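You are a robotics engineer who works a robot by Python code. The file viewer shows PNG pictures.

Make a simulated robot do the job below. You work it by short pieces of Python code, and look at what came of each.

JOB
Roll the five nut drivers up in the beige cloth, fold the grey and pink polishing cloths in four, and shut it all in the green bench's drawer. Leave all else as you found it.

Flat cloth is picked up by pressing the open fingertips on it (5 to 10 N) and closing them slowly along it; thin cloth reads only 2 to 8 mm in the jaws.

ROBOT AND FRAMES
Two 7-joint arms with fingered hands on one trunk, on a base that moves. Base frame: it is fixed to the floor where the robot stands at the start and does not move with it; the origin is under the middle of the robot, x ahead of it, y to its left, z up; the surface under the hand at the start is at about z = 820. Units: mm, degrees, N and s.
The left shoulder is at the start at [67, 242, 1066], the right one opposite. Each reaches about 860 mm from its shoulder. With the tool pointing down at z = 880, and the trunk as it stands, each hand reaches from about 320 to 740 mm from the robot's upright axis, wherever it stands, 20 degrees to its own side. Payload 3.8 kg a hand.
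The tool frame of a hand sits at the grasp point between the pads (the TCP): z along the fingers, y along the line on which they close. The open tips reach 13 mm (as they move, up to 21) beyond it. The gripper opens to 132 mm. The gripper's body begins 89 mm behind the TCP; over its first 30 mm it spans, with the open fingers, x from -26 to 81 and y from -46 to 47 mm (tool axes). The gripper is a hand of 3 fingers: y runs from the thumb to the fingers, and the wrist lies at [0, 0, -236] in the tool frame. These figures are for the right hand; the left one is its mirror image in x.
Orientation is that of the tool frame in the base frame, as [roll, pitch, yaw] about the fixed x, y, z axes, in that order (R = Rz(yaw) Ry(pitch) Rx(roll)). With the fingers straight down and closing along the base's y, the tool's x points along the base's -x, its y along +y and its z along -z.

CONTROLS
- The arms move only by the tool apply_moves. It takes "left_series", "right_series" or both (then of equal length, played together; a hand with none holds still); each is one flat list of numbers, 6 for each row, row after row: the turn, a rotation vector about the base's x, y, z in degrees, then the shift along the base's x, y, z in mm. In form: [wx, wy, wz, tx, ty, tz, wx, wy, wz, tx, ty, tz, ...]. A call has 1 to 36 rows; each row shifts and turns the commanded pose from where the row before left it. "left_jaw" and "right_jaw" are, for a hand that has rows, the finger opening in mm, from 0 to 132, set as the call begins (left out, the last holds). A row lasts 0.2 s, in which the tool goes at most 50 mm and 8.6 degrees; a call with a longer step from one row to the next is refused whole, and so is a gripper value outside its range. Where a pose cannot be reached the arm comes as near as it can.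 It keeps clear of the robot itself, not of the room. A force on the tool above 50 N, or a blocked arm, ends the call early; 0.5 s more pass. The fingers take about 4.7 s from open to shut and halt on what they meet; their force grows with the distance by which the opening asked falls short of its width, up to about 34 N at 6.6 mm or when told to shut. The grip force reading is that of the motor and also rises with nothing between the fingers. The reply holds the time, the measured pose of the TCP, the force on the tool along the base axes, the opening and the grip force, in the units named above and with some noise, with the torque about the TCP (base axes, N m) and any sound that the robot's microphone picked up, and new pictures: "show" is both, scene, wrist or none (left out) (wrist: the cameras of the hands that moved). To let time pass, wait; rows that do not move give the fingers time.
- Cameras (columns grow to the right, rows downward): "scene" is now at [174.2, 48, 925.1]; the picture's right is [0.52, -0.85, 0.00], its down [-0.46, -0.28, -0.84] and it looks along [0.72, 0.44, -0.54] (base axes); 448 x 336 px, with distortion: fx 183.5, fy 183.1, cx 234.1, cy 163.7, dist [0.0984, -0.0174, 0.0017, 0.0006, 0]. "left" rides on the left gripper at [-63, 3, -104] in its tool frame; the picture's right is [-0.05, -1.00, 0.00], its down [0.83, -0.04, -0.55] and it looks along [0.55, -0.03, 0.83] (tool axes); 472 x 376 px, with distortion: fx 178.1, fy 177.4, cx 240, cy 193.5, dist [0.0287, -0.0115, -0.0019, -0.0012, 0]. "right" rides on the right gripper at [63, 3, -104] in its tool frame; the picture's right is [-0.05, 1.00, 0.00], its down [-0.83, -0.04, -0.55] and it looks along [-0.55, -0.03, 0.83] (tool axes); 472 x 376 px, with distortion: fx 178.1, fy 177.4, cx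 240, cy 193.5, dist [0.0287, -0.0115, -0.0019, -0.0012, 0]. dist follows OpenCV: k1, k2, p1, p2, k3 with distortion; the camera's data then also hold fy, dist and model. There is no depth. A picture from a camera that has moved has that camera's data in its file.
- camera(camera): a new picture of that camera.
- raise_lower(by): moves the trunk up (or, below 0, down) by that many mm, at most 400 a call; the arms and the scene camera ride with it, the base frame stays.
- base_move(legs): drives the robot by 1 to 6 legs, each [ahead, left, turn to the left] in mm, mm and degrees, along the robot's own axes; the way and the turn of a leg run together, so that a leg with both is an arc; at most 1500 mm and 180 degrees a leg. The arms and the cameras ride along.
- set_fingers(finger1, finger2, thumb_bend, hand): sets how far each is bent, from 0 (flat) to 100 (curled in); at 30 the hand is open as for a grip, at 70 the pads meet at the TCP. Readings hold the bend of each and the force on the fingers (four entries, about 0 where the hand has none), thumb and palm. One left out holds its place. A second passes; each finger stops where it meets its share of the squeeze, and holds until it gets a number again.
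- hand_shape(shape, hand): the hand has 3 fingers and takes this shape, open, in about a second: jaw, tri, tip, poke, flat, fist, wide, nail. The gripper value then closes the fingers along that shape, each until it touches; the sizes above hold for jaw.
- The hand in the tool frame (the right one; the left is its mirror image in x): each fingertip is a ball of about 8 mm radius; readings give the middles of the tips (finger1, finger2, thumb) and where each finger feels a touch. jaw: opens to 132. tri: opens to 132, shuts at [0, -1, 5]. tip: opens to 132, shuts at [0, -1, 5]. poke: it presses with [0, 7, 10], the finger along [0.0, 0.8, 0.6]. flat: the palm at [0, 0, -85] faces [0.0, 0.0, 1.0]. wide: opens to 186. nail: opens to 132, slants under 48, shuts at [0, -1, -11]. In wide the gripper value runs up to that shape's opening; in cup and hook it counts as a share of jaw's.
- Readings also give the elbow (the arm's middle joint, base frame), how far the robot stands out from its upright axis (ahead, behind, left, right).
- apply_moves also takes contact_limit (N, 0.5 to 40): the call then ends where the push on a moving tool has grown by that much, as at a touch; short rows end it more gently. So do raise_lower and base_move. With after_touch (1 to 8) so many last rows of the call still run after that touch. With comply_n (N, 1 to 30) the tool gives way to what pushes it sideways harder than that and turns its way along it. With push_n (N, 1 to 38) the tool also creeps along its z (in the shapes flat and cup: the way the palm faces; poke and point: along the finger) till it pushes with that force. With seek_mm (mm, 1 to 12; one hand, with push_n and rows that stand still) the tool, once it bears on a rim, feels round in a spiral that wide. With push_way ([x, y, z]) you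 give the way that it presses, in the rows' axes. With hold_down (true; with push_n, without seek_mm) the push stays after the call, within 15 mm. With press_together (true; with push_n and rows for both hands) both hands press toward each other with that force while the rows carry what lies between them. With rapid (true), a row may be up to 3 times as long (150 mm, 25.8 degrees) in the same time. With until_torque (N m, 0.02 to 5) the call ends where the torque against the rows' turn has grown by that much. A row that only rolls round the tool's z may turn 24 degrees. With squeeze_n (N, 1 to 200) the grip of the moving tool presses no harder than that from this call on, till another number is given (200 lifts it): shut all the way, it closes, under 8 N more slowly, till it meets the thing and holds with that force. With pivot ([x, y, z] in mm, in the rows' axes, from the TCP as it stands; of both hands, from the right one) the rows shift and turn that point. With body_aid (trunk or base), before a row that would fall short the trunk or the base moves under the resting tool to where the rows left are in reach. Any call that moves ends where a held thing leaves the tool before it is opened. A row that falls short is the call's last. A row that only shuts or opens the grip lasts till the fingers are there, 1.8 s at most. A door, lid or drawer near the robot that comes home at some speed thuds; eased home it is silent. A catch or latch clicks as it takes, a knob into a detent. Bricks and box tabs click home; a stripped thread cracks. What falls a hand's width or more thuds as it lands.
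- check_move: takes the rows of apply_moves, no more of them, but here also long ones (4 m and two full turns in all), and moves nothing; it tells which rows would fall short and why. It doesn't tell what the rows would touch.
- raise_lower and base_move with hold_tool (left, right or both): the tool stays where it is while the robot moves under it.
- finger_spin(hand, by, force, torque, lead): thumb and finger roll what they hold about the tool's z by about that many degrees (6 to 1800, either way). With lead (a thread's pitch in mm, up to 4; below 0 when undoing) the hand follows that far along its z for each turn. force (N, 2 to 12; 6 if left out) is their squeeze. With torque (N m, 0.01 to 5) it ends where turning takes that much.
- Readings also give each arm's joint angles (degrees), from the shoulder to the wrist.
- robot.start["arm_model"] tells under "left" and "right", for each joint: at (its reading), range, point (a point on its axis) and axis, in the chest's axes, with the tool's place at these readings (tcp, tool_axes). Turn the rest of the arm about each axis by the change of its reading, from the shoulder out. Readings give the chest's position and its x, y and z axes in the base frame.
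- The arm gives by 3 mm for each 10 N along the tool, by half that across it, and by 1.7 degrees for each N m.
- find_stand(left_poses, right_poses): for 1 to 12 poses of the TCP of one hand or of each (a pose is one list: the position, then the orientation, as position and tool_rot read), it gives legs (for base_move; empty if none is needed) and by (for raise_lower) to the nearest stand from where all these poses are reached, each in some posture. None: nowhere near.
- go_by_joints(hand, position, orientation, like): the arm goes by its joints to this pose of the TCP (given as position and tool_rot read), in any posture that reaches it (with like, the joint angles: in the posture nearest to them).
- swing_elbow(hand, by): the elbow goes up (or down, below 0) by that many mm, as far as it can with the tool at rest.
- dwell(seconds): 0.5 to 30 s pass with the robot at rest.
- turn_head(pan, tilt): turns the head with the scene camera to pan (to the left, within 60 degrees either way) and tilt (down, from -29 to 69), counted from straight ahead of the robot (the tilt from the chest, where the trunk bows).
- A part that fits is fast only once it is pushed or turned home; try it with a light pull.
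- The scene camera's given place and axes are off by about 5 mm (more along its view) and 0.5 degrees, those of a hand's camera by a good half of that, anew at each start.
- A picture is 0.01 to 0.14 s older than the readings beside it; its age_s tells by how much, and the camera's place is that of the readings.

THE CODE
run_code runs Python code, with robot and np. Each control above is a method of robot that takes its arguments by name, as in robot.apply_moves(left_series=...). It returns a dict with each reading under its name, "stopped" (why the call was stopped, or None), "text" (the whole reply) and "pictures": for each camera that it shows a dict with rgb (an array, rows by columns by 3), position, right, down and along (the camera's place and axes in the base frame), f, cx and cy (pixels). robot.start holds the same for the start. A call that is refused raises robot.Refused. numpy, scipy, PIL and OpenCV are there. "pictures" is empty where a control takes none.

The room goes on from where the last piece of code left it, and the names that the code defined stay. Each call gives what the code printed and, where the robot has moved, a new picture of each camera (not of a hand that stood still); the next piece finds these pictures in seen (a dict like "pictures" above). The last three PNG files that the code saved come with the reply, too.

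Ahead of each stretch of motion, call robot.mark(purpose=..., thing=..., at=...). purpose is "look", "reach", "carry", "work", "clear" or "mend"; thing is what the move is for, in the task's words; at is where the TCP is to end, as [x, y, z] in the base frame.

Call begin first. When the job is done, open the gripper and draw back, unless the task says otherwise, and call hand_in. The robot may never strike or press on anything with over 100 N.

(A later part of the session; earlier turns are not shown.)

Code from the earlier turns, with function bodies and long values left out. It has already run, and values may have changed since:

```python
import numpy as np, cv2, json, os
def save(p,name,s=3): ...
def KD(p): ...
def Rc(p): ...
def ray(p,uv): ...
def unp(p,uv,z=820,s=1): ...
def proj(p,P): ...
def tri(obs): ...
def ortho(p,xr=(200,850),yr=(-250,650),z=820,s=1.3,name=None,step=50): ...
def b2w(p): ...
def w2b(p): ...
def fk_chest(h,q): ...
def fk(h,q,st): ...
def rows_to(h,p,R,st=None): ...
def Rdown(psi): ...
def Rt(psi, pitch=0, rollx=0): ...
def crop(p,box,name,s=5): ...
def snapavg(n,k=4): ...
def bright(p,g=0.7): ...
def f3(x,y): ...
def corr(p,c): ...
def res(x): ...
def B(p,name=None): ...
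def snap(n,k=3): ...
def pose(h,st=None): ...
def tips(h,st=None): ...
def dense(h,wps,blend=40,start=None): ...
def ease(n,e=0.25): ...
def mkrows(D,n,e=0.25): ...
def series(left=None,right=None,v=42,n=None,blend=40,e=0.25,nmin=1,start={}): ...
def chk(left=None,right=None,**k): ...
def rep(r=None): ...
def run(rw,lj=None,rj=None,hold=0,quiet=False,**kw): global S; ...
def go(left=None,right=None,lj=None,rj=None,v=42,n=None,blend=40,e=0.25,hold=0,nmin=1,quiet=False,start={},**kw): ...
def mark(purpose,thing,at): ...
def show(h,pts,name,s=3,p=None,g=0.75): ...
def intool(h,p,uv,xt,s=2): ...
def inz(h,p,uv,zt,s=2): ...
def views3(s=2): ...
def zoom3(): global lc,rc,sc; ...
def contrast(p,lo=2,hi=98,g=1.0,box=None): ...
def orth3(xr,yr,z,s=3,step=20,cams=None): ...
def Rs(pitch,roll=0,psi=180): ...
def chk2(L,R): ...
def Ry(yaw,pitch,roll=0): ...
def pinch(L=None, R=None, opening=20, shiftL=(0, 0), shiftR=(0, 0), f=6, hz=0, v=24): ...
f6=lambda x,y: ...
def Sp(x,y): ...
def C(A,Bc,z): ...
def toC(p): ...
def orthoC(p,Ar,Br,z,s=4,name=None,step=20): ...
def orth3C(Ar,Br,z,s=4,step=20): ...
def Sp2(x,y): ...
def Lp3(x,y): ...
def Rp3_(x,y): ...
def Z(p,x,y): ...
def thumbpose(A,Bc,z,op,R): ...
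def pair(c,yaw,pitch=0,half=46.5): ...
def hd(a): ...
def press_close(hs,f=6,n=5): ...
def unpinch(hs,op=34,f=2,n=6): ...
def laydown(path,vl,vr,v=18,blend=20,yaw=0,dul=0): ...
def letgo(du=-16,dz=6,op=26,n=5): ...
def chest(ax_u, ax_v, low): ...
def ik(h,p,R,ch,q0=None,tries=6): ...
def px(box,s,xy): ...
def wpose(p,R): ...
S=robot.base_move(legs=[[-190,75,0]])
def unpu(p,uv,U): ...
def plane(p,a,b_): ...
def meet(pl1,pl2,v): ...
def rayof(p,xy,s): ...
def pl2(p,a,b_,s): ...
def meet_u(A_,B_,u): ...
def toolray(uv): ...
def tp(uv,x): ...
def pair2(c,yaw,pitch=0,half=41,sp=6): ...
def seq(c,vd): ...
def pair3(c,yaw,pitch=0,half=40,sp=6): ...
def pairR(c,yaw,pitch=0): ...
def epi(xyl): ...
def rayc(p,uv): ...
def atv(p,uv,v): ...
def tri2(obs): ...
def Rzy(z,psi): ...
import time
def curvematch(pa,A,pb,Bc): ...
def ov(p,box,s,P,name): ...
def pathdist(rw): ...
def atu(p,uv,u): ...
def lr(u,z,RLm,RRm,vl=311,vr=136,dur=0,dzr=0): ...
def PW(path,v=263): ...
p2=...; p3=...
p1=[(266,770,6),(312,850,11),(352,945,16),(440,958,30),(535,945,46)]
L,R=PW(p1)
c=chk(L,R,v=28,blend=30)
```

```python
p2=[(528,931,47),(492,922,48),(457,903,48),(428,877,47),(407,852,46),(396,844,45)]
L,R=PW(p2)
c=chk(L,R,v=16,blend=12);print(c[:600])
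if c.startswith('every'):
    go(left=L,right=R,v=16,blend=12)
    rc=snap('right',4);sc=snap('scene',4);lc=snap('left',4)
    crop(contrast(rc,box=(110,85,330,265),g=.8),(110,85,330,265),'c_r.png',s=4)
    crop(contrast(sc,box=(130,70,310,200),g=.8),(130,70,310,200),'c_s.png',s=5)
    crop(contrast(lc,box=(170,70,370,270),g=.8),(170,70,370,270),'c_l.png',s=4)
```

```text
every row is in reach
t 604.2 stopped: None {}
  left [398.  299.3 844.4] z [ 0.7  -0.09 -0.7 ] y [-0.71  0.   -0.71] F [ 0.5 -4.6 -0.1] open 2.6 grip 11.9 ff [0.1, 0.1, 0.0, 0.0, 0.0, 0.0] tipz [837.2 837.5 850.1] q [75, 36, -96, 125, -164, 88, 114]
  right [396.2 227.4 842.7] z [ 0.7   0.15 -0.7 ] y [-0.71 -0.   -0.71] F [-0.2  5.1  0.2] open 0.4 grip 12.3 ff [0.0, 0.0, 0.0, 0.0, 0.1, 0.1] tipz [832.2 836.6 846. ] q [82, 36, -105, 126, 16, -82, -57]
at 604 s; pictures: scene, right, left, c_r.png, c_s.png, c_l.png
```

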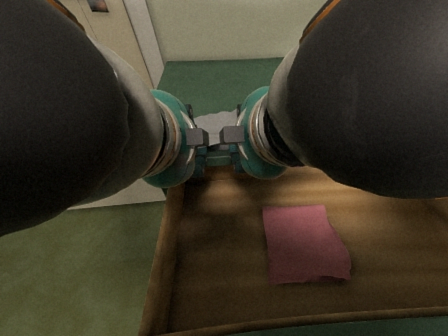

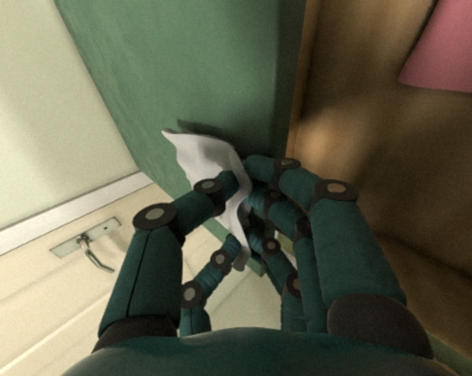

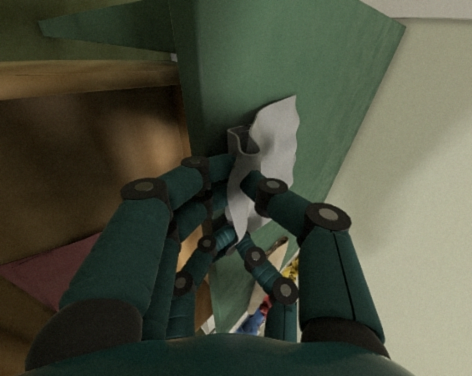

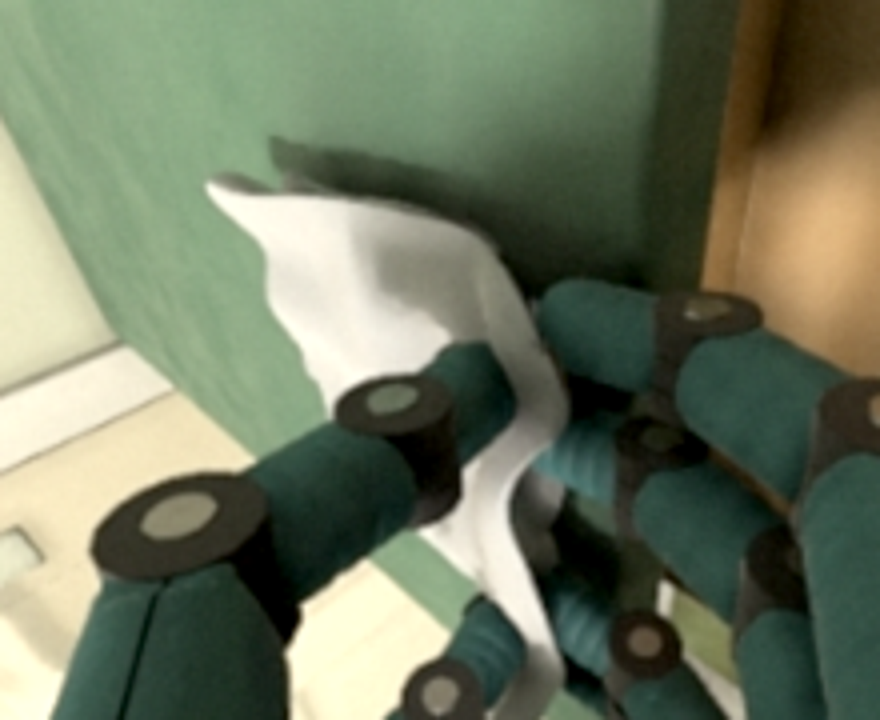

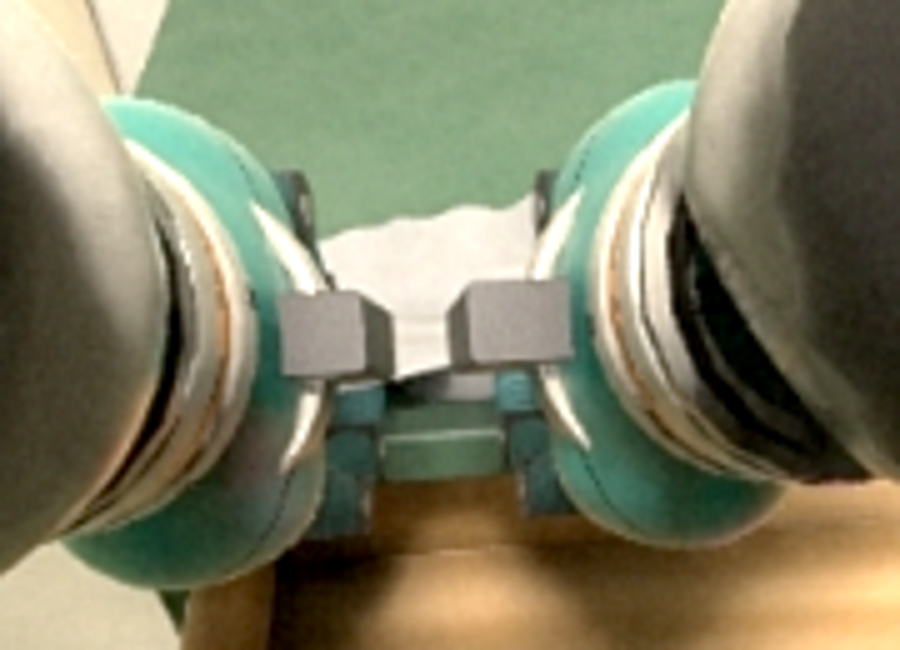

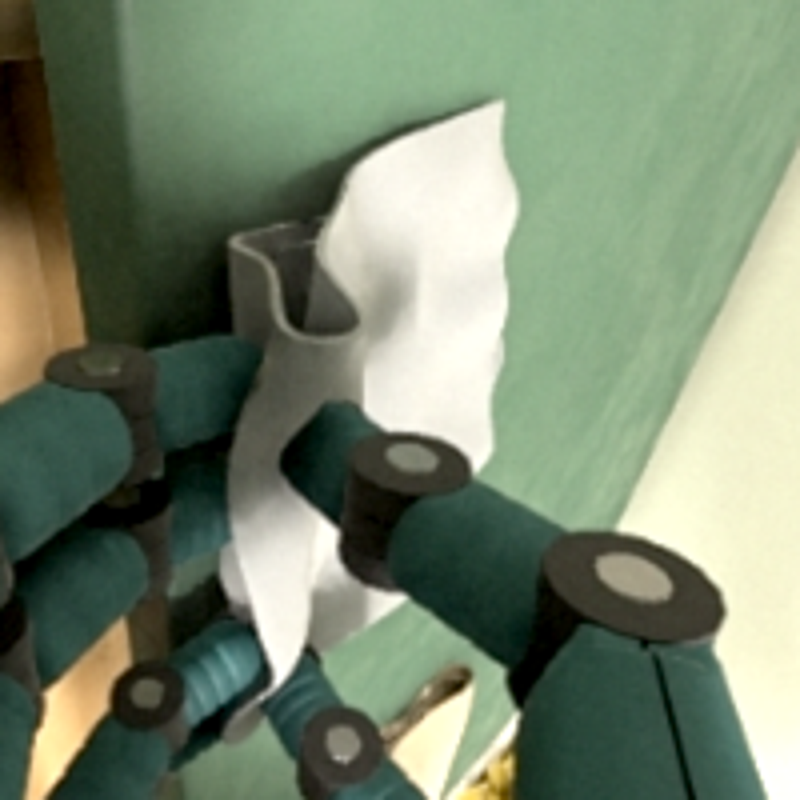

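```python
mark('carry','grey polishing cloth',[302,263,725])
p3=[(367,836,43),(350,802,41),(336,768,38),(320,742,34),(302,726,31)]
L,R=PW(p3)
c=chk(L,R,v=18,blend=14);print(c[:600])
if c.startswith('every'):
    go(left=L,right=R,v=18,blend=14)
    rc=snap('right',5);sc=snap('scene',5);lc=snap('left',5)
    crop(contrast(rc,box=(110,85,330,265),g=.7),(110,85,330,265),'c_r.png',s=4)
    crop(contrast(sc,box=(130,140,310,300),g=.7),(130,140,310,300),'c_s.png',s=5)
    ortho(contrast(rc,g=.7),(260,450),(170,350),z=703,s=4,name='o_r.png',step=20)
```

```text
every row is in reach
t 606.9 stopped: None {}
  left [304.1 299.  727.3] z [ 0.52 -0.09 -0.85] y [-0.85 -0.   -0.52] F [ 0.6 -3.8  0.1] open 2.6 grip 11.8 ff [0.0, 0.1, 0.1, 0.0, 0.1, 0.1] tipz [720.3 720.9 730.5] q [73, 28, -111, 120, -162, 80, 128]
  right [301.8 227.7 723.9] z [ 0.51  0.15 -0.85] y [-0.86 -0.   -0.52] F [-0.3  4.8  0.2] open 0.4 grip 12.2 ff [0.0, 0.0, 0.0, 0.0, 0.1, 0.1] tipz [714.4 718.2 724.9] q [70, 29, -110, 120, 14, -78, -53]
at 607 s; pictures: scene, right, left, c_r.png, c_s.png, o_r.png
```

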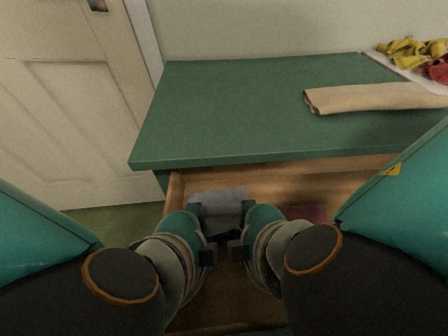

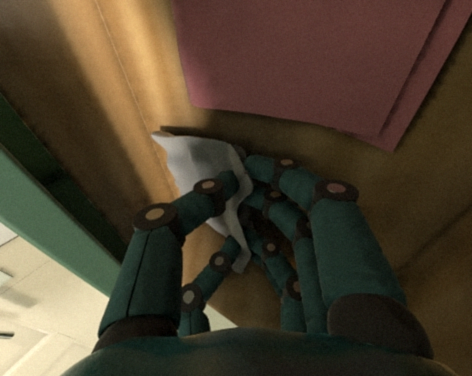

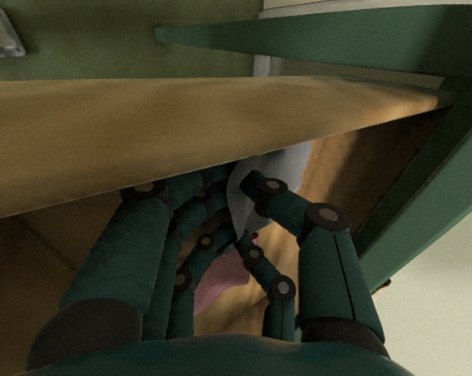

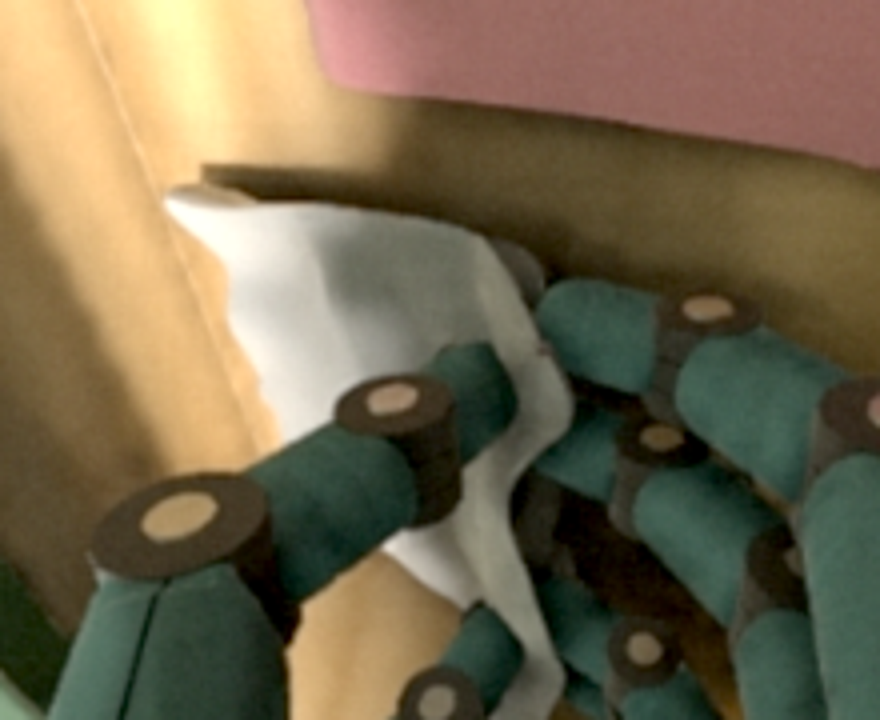

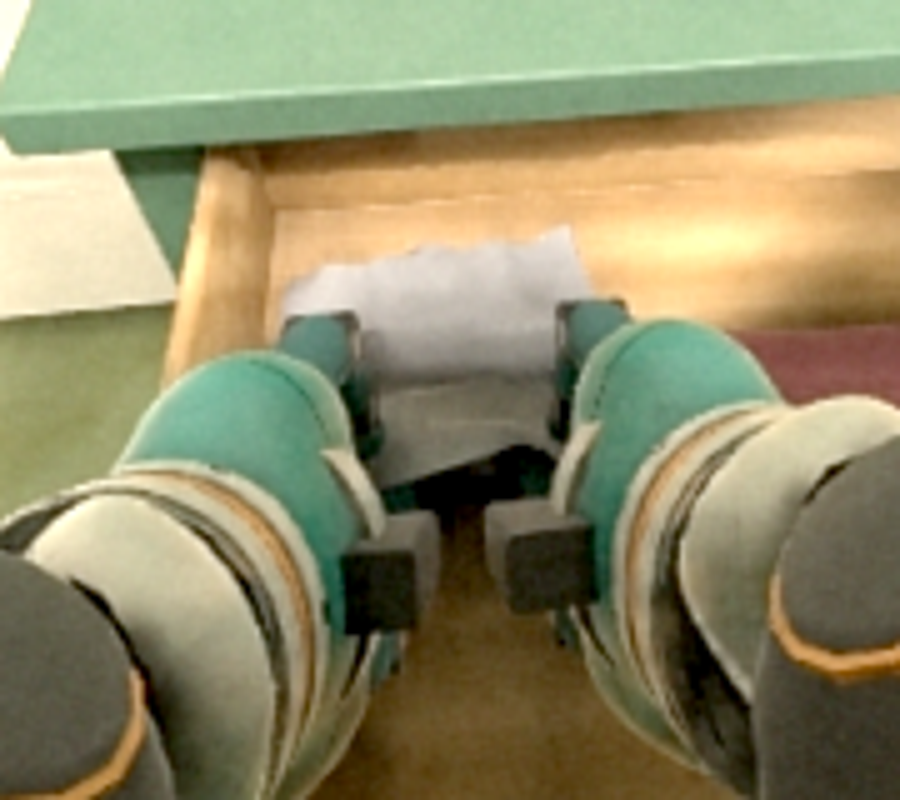

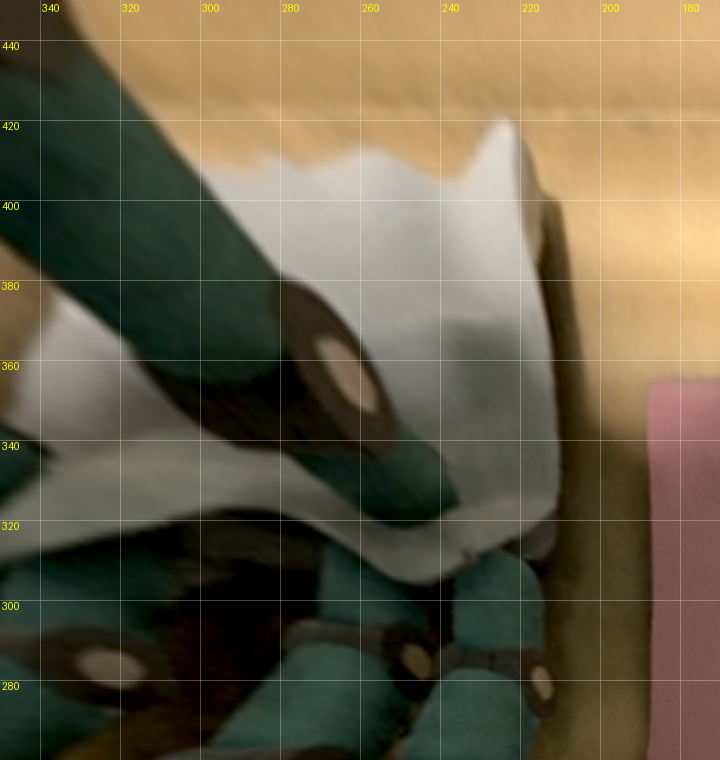

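```python
mark('clear','grey polishing cloth',[300,263,830])
L,R=PW([(284,725,19),(263,724,6)])
c=chk(L,R,n=7,blend=10,e=0.1);print(c[:300]);assert c.startswith('every')
go(left=L,right=R,lj=21,rj=21,n=7,blend=10,e=0.1)
L=[([264,300,760],Ry(0,4,-6)),([300,330,850],Ry(0,5,-12))]
R=[([262,226,760],Ry(0,4,9)),([295,170,850],Ry(0,5,16))]
c=chk(L,R,v=25);print(c[:300]);assert c.startswith('every')
go(left=L,right=R,v=25)
rc=snap('right',5);sc=snap('scene',5);lc=snap('left',5)
for n,p in zip('lrs',(lc,rc,sc)): ortho(contrast(p,g=.7),(230,450),(150,360),z=705,s=4,name='o_'+n+'.png',step=20)
```

```text
every row is in reach
t 609.4 stopped: None {}
  left [262.3 299.5 723.8] z [ 0.1  -0.1  -0.99] y [-0.99 -0.   -0.1 ] F [-0.1 -0.3  0.1] open 21.1 grip 0.0 ff [0.0, 0.1, 0.0, 0.0, 0.0, 0.1] tipz [715.7 717.8 721.6] q [77, 32, -106, 117, -131, 62, 115]
  right [260.5 225.8 722.8] z [ 0.1   0.15 -0.98] y [-0.99  0.   -0.1 ] F [-0.3  0.7  0. ] open 23.0 grip 0.0 ff [0.0, 0.0, 0.1, 0.0, 0.0, 0.1] tipz [714.2 717.4 720.6] q [76, 34, -106, 118, 46, -60, -65]
every row is in reach
t 612.1 stopped: None {}
  left [299.9 329.9 849.6] z [ 0.08 -0.21 -0.97] y [-1.    0.   -0.08] F [ 0.  -0.6  0.1] open 21.1 grip 0.0 ff [0.0, 0.1, 0.1, 0.0, 0.0, 0.0] tipz [840.7 845.4 846.9] q [90, 52, -99, 130, -113, 56, 102]
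  right [295.8 170.1 848.9] z [ 0.08  0.28 -0.96] y [-1.   -0.   -0.09] F [-0.5  0.8 -0.2] open 23.0 grip 0.0 ff [0.0, 0.0, 0.0, 0.0, 0.0, 0.0] tipz [839.  845.4 846.6] q [88, 58, -101, 133, 64, -50, -81]
at 612 s; pictures: scene, right, left, o_l.png, o_r.png, o_s.png
```

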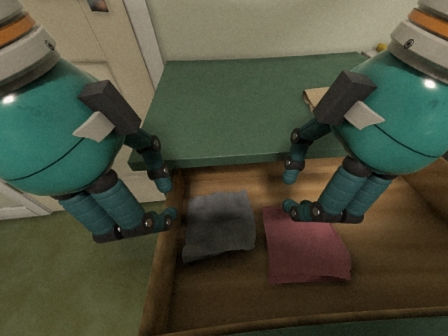

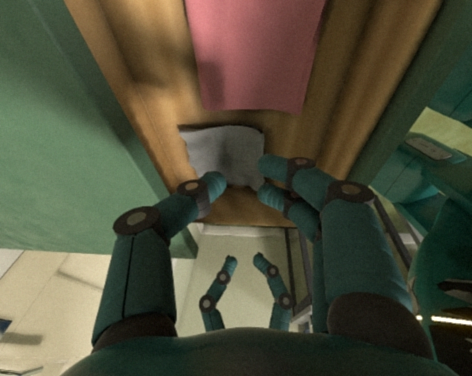

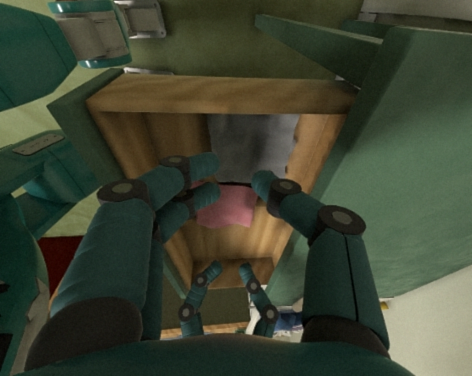

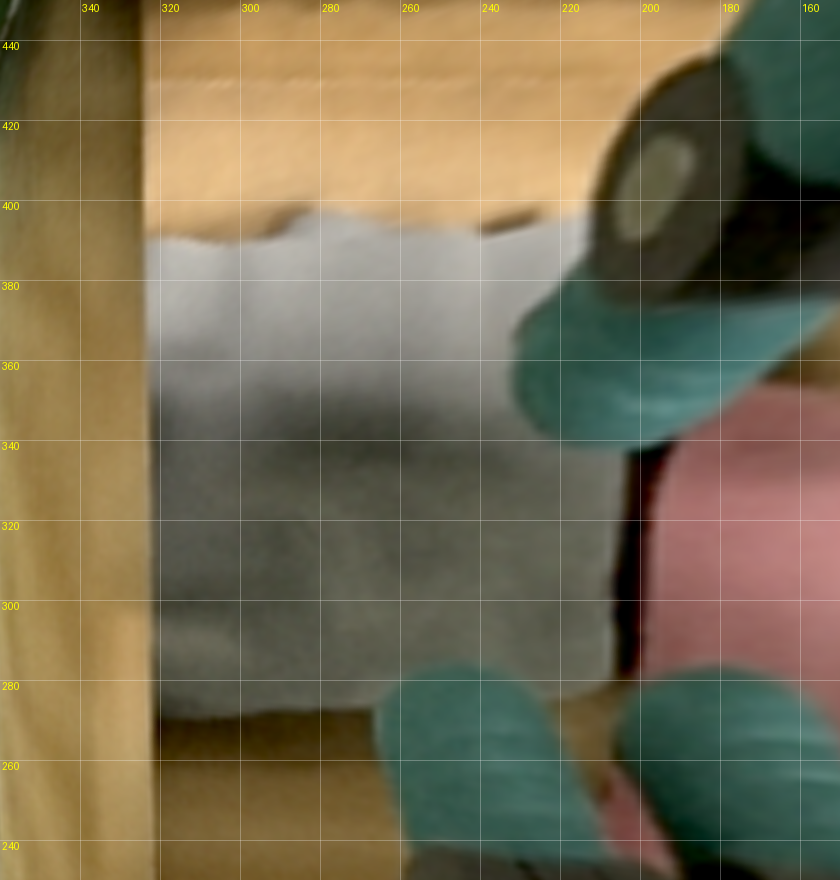

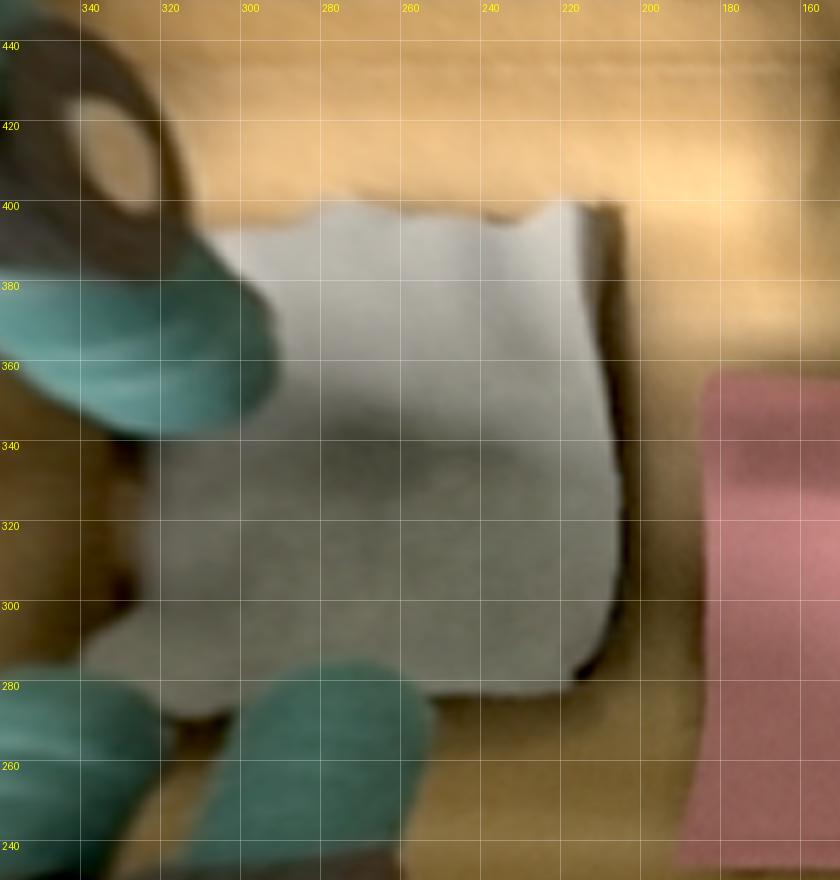

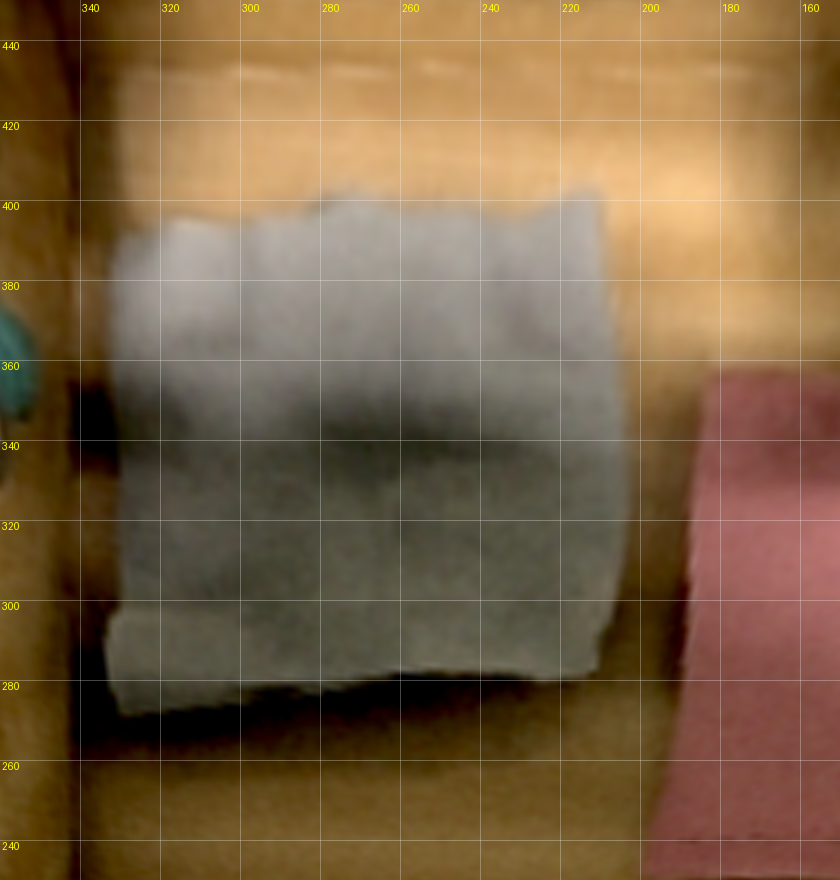

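```python
print({k:S[k] for k in S if 'stand' in k or 'base' in k})
for au,av in ((-25,90),(-25,50),(-25,10),(-25,-30)):
    d=np.array([-14.5-au,258-av,0])
    W=[pair(np.array(c)+d,0,p) for c,p in (((440,-40,900),0),((528,-68,880),0),((528,-68,832),0),((520,-60,930),0),((330,-16,930),0),((262,-16,800),-5),((300,-16,745),3),((338,-16,724),8))]
    print(au,av,chk2([w[0] for w in W],[w[1] for w in W])[0][:260])
ortho(contrast(sc,g=.8),(150,680),(-300,400),z=825,s=1.4,name='o_s.png',step=50)
```

```text
{'stands out': [380.0, 280.0, 460.0, 500.0]}
-25 90 left hand would fall short: row 2, 3 (row 2: the arm is stretched; short by 7.0 mm and 0.0 degrees; another posture of the arm reaches the last pose; with body_aid the robot looks for a place from which the rows are in reach)
-25 50 every row is in reach
-25 10 every row is in reach
-25 -30 every row is in reach
at 612 s; pictures: scene, o_s.png
```

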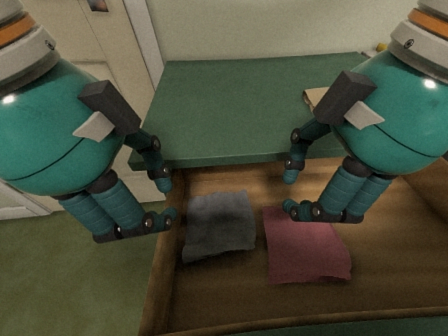

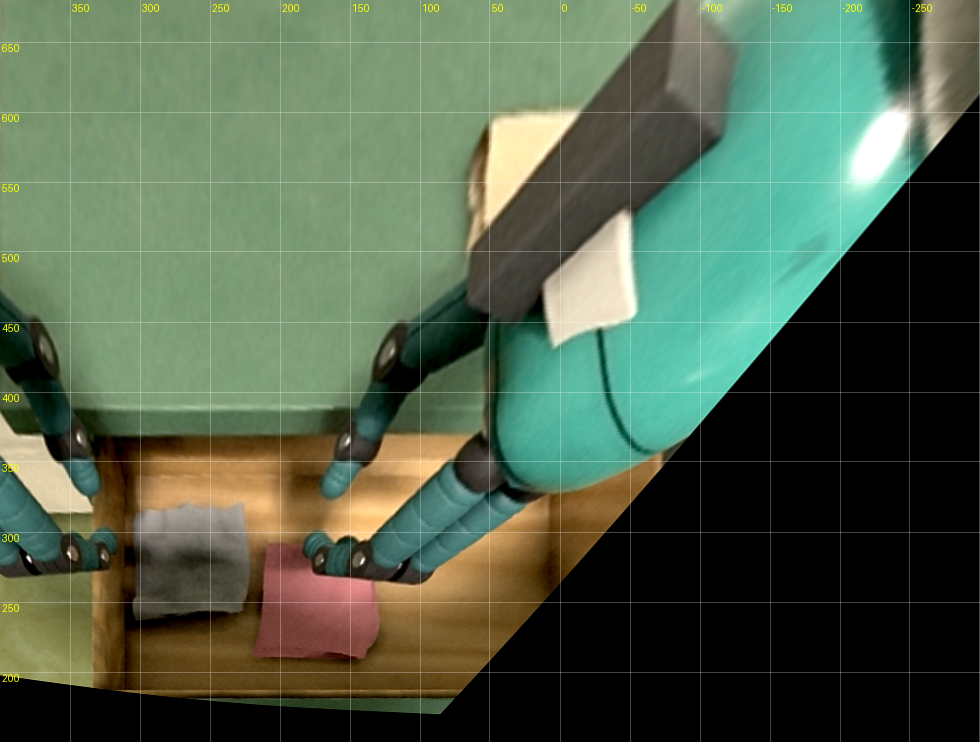

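```python
def camR(p,R):
    return dict(rgb=np.zeros((376,472,3)),position=np.array(p)+R@np.array([63,3,-104]),right=R@np.array([-0.05,1,0]),down=R@np.array([-0.83,-0.04,-0.55]),along=R@np.array([-0.55,-0.03,0.83]))
def hit(c,uv,z):
    d=rayc(c,uv);o=c['position'];return (o+d*(z-o[2])/d[2]).round(0)
c1=camR([410.3,170,1127.8],Rzy((0.175,-0.245,-1),247))
print('cabinet base',hit(c1,(417,315),0),'top corner',[hit(c1,(390,206),z) for z in (700,800,900)],'toolbox',hit(c1,(385,265),50))
c2=camR([421,170,1127.8],Rzy((0,-0.3,-1),212))
print('cloth',hit(c2,(415,190),0),hit(c2,(425,150),0),'toolbox',hit(c2,(448,190),50),'top corner',[hit(c2,(438,75),z) for z in (700,800,900)])
print(tri2([(c1,np.array([390,206.])),(c2,np.array([438,75.]))]))
save(contrast(lc,g=.7),'v_l.png',2)
```

```text
cabinet base [-2435. -1016.     0.] top corner [array([ -77., -303.,  700.]), array([  20., -216.,  800.]), array([ 116., -129.,  900.])] toolbox [-1326.  -723.    50.]
cloth [-1273.  -266.     0.] [-1079.  -543.     0.] toolbox [-1505.  -398.    50.] top corner [array([ -71., -330.,  700.]), array([  25., -242.,  800.]), array([ 122., -154.,  900.])]
(array([2846.2, 2327.6, 3720.9]), [2.0, 2.0])
at 612 s; pictures: v_l.png
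```

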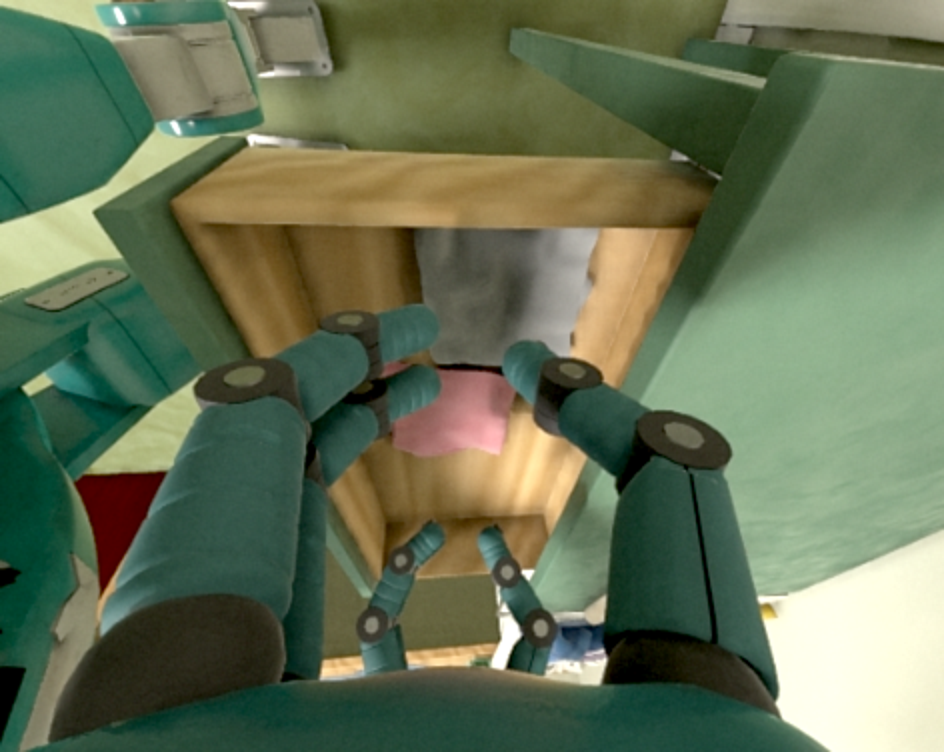

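```python
print(hit(lc,(60,237),0))
mark('reach','beige cloth roll with the nut drivers',[528,-68,835])
p0=pose('left')[0]
S=robot.base_move(legs=[[-10,-228,0]])
rep(); print(pose('left')[0]-p0, w2b(S['chest position']), S['chest axes'])
rc=snap('right',3);sc=snap('scene',4);lc=snap('left',3)
save(contrast(sc,g=.9),'v_s.png',2)
ortho(contrast(sc,g=.9),(420,660),(-260,120),z=830,s=2.6,name='o_s.png',step=20)
```

```text
[-1141. -1069.     0.]
t 615.1 stopped: None {}
  left [290.6 105.7 849.8] z [ 0.08 -0.21 -0.97] y [-1.    0.01 -0.08] F [ 0.6 -0.7  0.4] open 21.1 grip 0.1 ff [0.0, 0.0, 0.0, 0.0, 0.1, 0.0] tipz [840.9 845.6 847.1] q [90, 52, -99, 130, -113, 56, 102]
  right [286.  -54.3 849.1] z [ 0.08  0.28 -0.96] y [-1.   -0.   -0.09] F [-0.4  0.7 -0.2] open 23.0 grip 0.1 ff [0.0, 0.0, 0.0, 0.1, 0.0, 0.1] tipz [839.2 845.6 846.8] q [88, 59, -101, 133, 64, -50, -81]
[  -9.29 -224.18    0.2 ] [ -41.45   36.75 1184.  ] [[0.9505, 0.2875, -0.1177], [-0.2895, 0.9572, 0.0003], [0.1128, 0.0338, 0.993]]
at 615 s; pictures: scene, right, left, v_s.png, o_s.png
```

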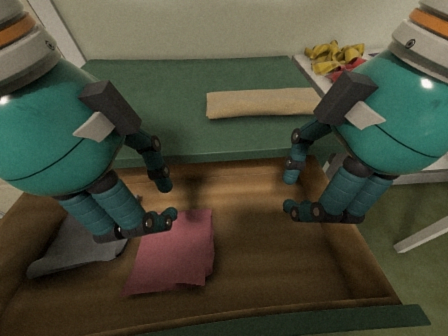

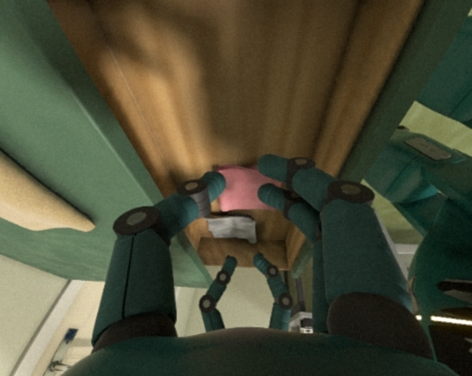

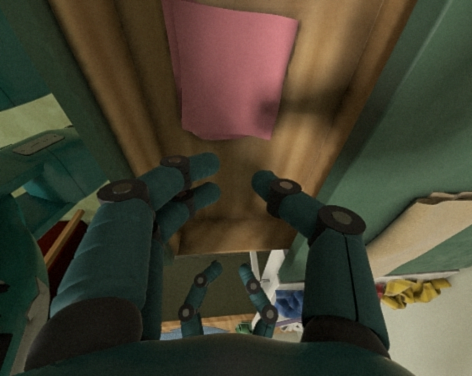

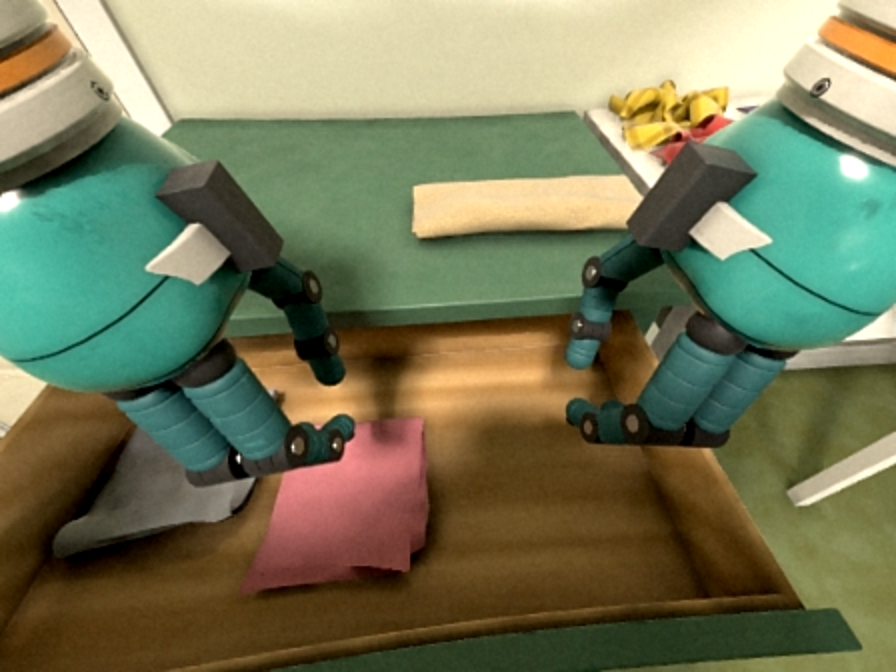

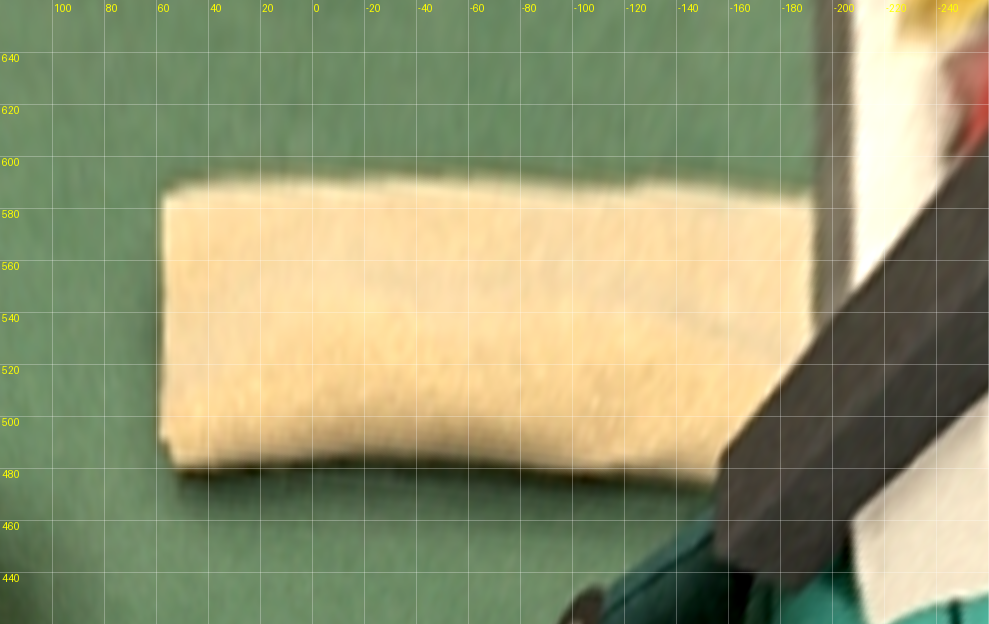

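```python
ortho(contrast(lc,g=.7),(170,460),(-170,230),z=702,s=2.4,name='o_l.png',step=20)
ortho(contrast(sc,g=.7),(170,460),(-170,230),z=697,s=2.4,name='o_s.png',step=20)
crop(contrast(lc,box=(350,175,472,290)),(350,175,472,290),'c_l.png',s=7)
```

```text
at 615 s; pictures: o_l.png, o_s.png, c_l.png
```

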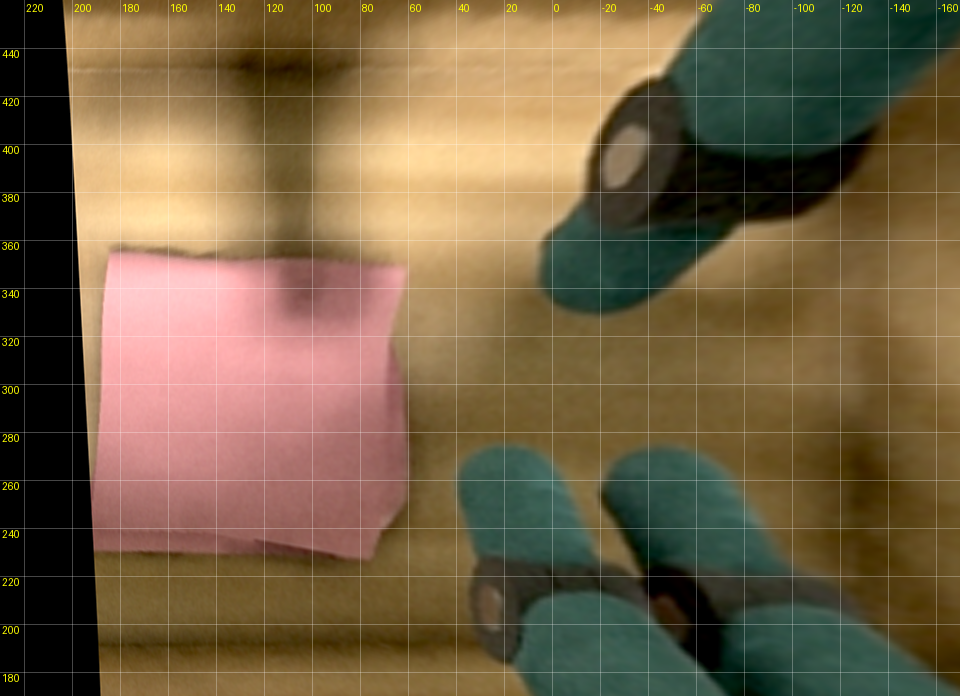

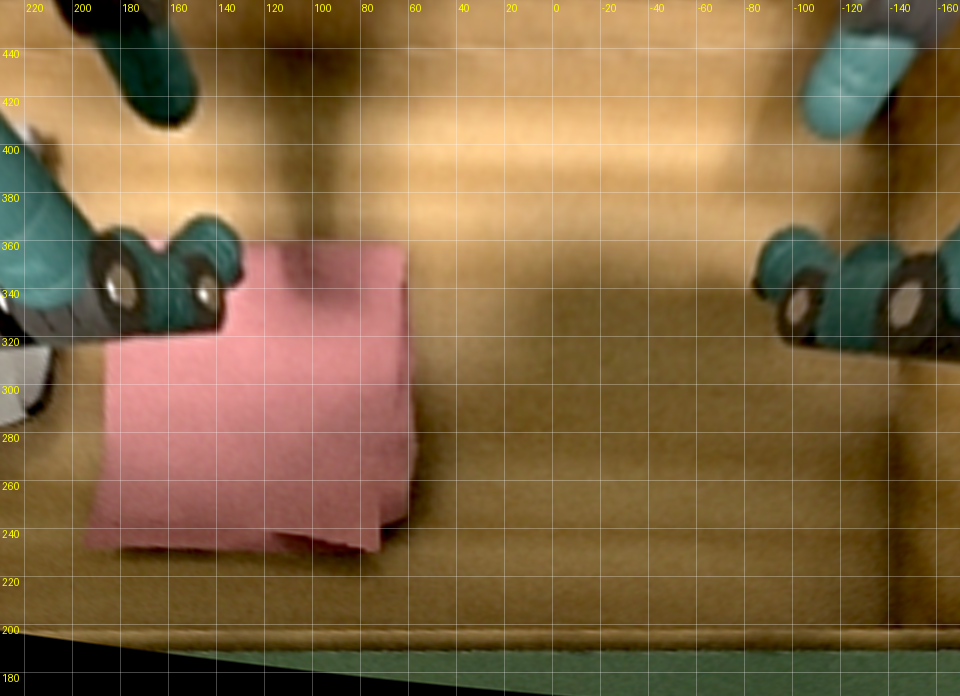

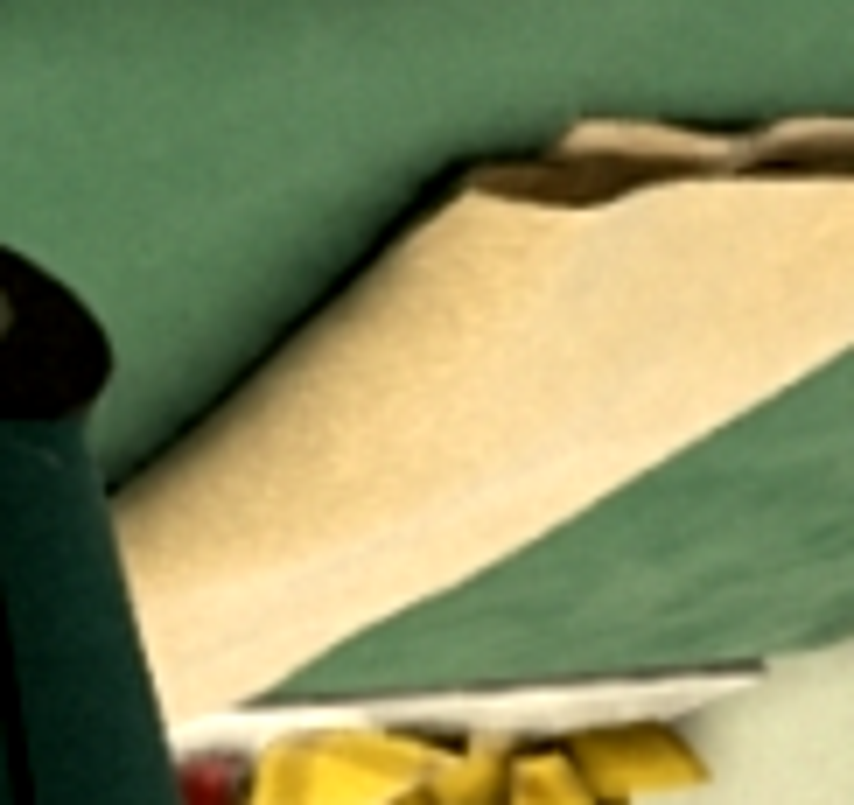

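```python
W=[pair([400,-25,890],0,3,half=58),pair([515,-65,890],0,0),pair([532,-68,868],0,0)]
L=[w[0] for w in W];R=[w[1] for w in W]
c=chk(L,R,v=32);print(c[:300]);assert c.startswith('every')
go(left=L,right=R,lj=106,rj=106,v=32,nmin=16)
print(tips('left').round(1),tips('right').round(1))
rc=snap('right',4);sc=snap('scene',4);lc=snap('left',4)
for n,p in zip('lrs',(lc,rc,sc)): ortho(contrast(p,g=.9),(440,630),(-230,100),z=826,s=3,name='o_'+n+'.png',step=20)
```

```text
every row is in reach
t 618.7 stopped: None {}
  left [531.9 -22.3 871.9] z [ 0.   -0.07 -1.  ] y [-1.    0.01 -0.  ] F [-0.1 -0.2  0.7] open 104.4 grip 0.0 ff [0.0, 0.0, 0.0, 0.0, 0.1, 0.0] tipz [866.4 867.5 868.3] q [95, 8, -88, 38, -78, 74, 46]
  right [ 532.2 -115.   869.8] z [ 0.    0.07 -1.  ] y [-1.   -0.   -0.01] F [-0.7  0.7 -0.2] open 105.6 grip 0.0 ff [0.0, 0.0, 0.0, 0.0, 0.0, 0.0] tipz [861.5 864.9 866.4] q [92, 43, -95, 70, 104, -67, -138]
[[470.9 -10.1 866.4]
 [471.3 -34.3 867.5]
 [594.8 -23.6 868.3]] [[ 471.6 -127.2  861.5]
 [ 471.8 -103.4  864.9]
 [ 594.1 -114.1  866.4]]
at 619 s; pictures: scene, right, left, o_l.png, o_r.png, o_s.png
```

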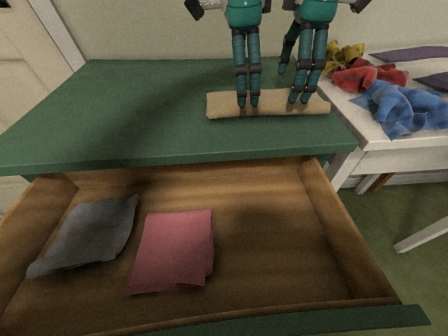

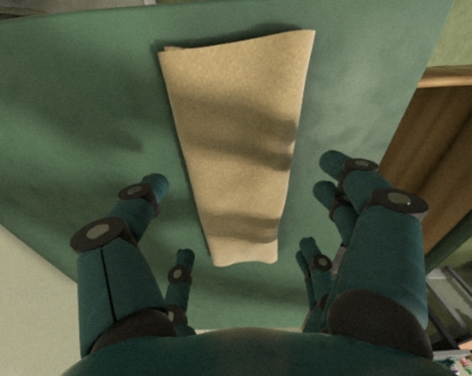

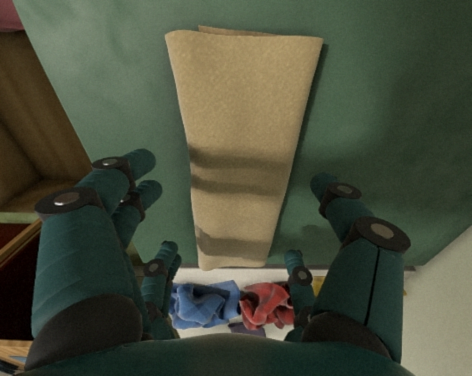

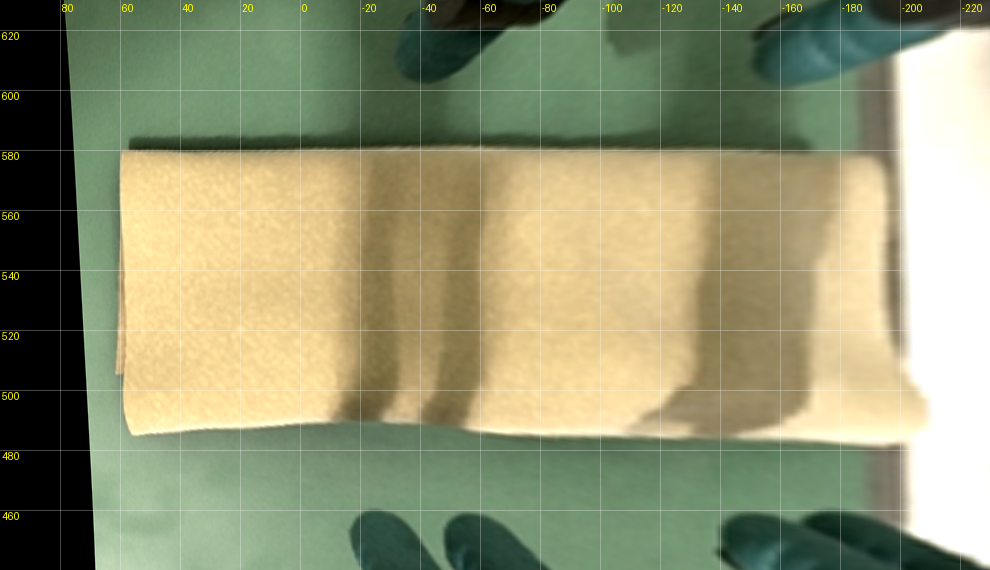

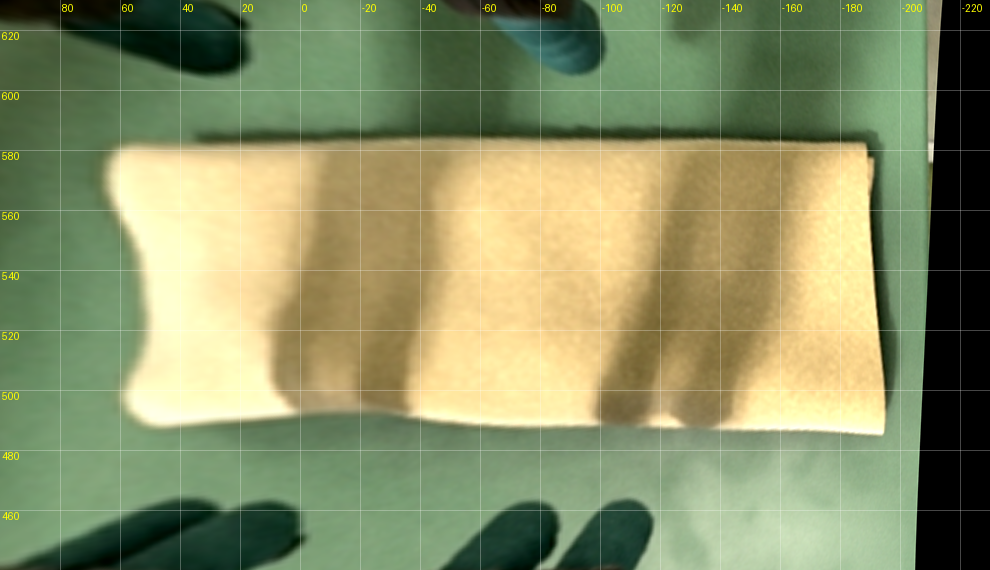

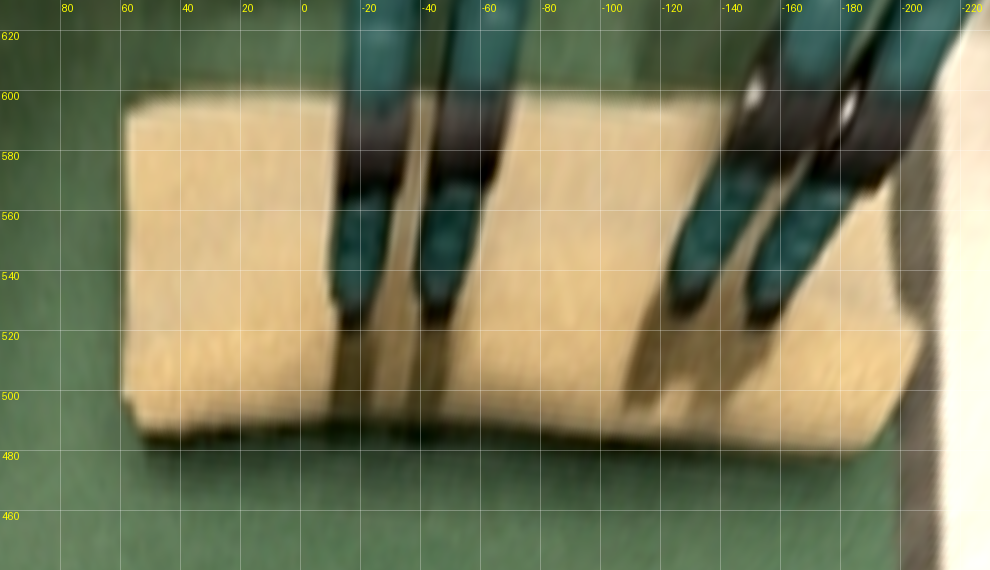

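```python
RLr=Ry(0,-0.6,-4);RRr=Ry(0,-1.4,4)
go(left=[([533,-21,839],RLr)],right=[([533,-114,839],RRr)],v=14,quiet=True)
run({'left':np.zeros((4,6)),'right':np.zeros((4,6))},push_n=2)
print(tips('left').round(1),tips('right').round(1))
```

```text
t 621.1 stopped: None {}
  left [533.1 -19.8 835.8] z [-0.01 -0.07 -1.  ] y [-1.   -0.01  0.01] F [-0.3 -0.2  0.1] open 104.4 grip 0.0 ff [0.0, 0.0, 0.1, 0.0, 0.1, 0.0] tipz [831.2 832.4 831.2] q [92, 4, -89, 28, -78, 73, 42]
  right [ 532.8 -113.2  835.3] z [-0.03  0.06 -1.  ] y [-1.   -0.    0.03] F [-0.4  0.7  0. ] open 105.6 grip 0.1 ff [0.0, 0.0, 0.1, 0.0, 0.0, 0.1] tipz [829.  832.2 829.9] q [88, 39, -94, 64, 103, -67, -140]
[[472.   -8.4 831.2]
 [472.7 -32.5 832.4]
 [596.  -20.5 831.2]] [[ 472.1 -125.5  829. ]
 [ 472.3 -101.6  832.2]
 [ 594.6 -112.3  829.9]]
at 621 s; pictures: scene, right, left
```

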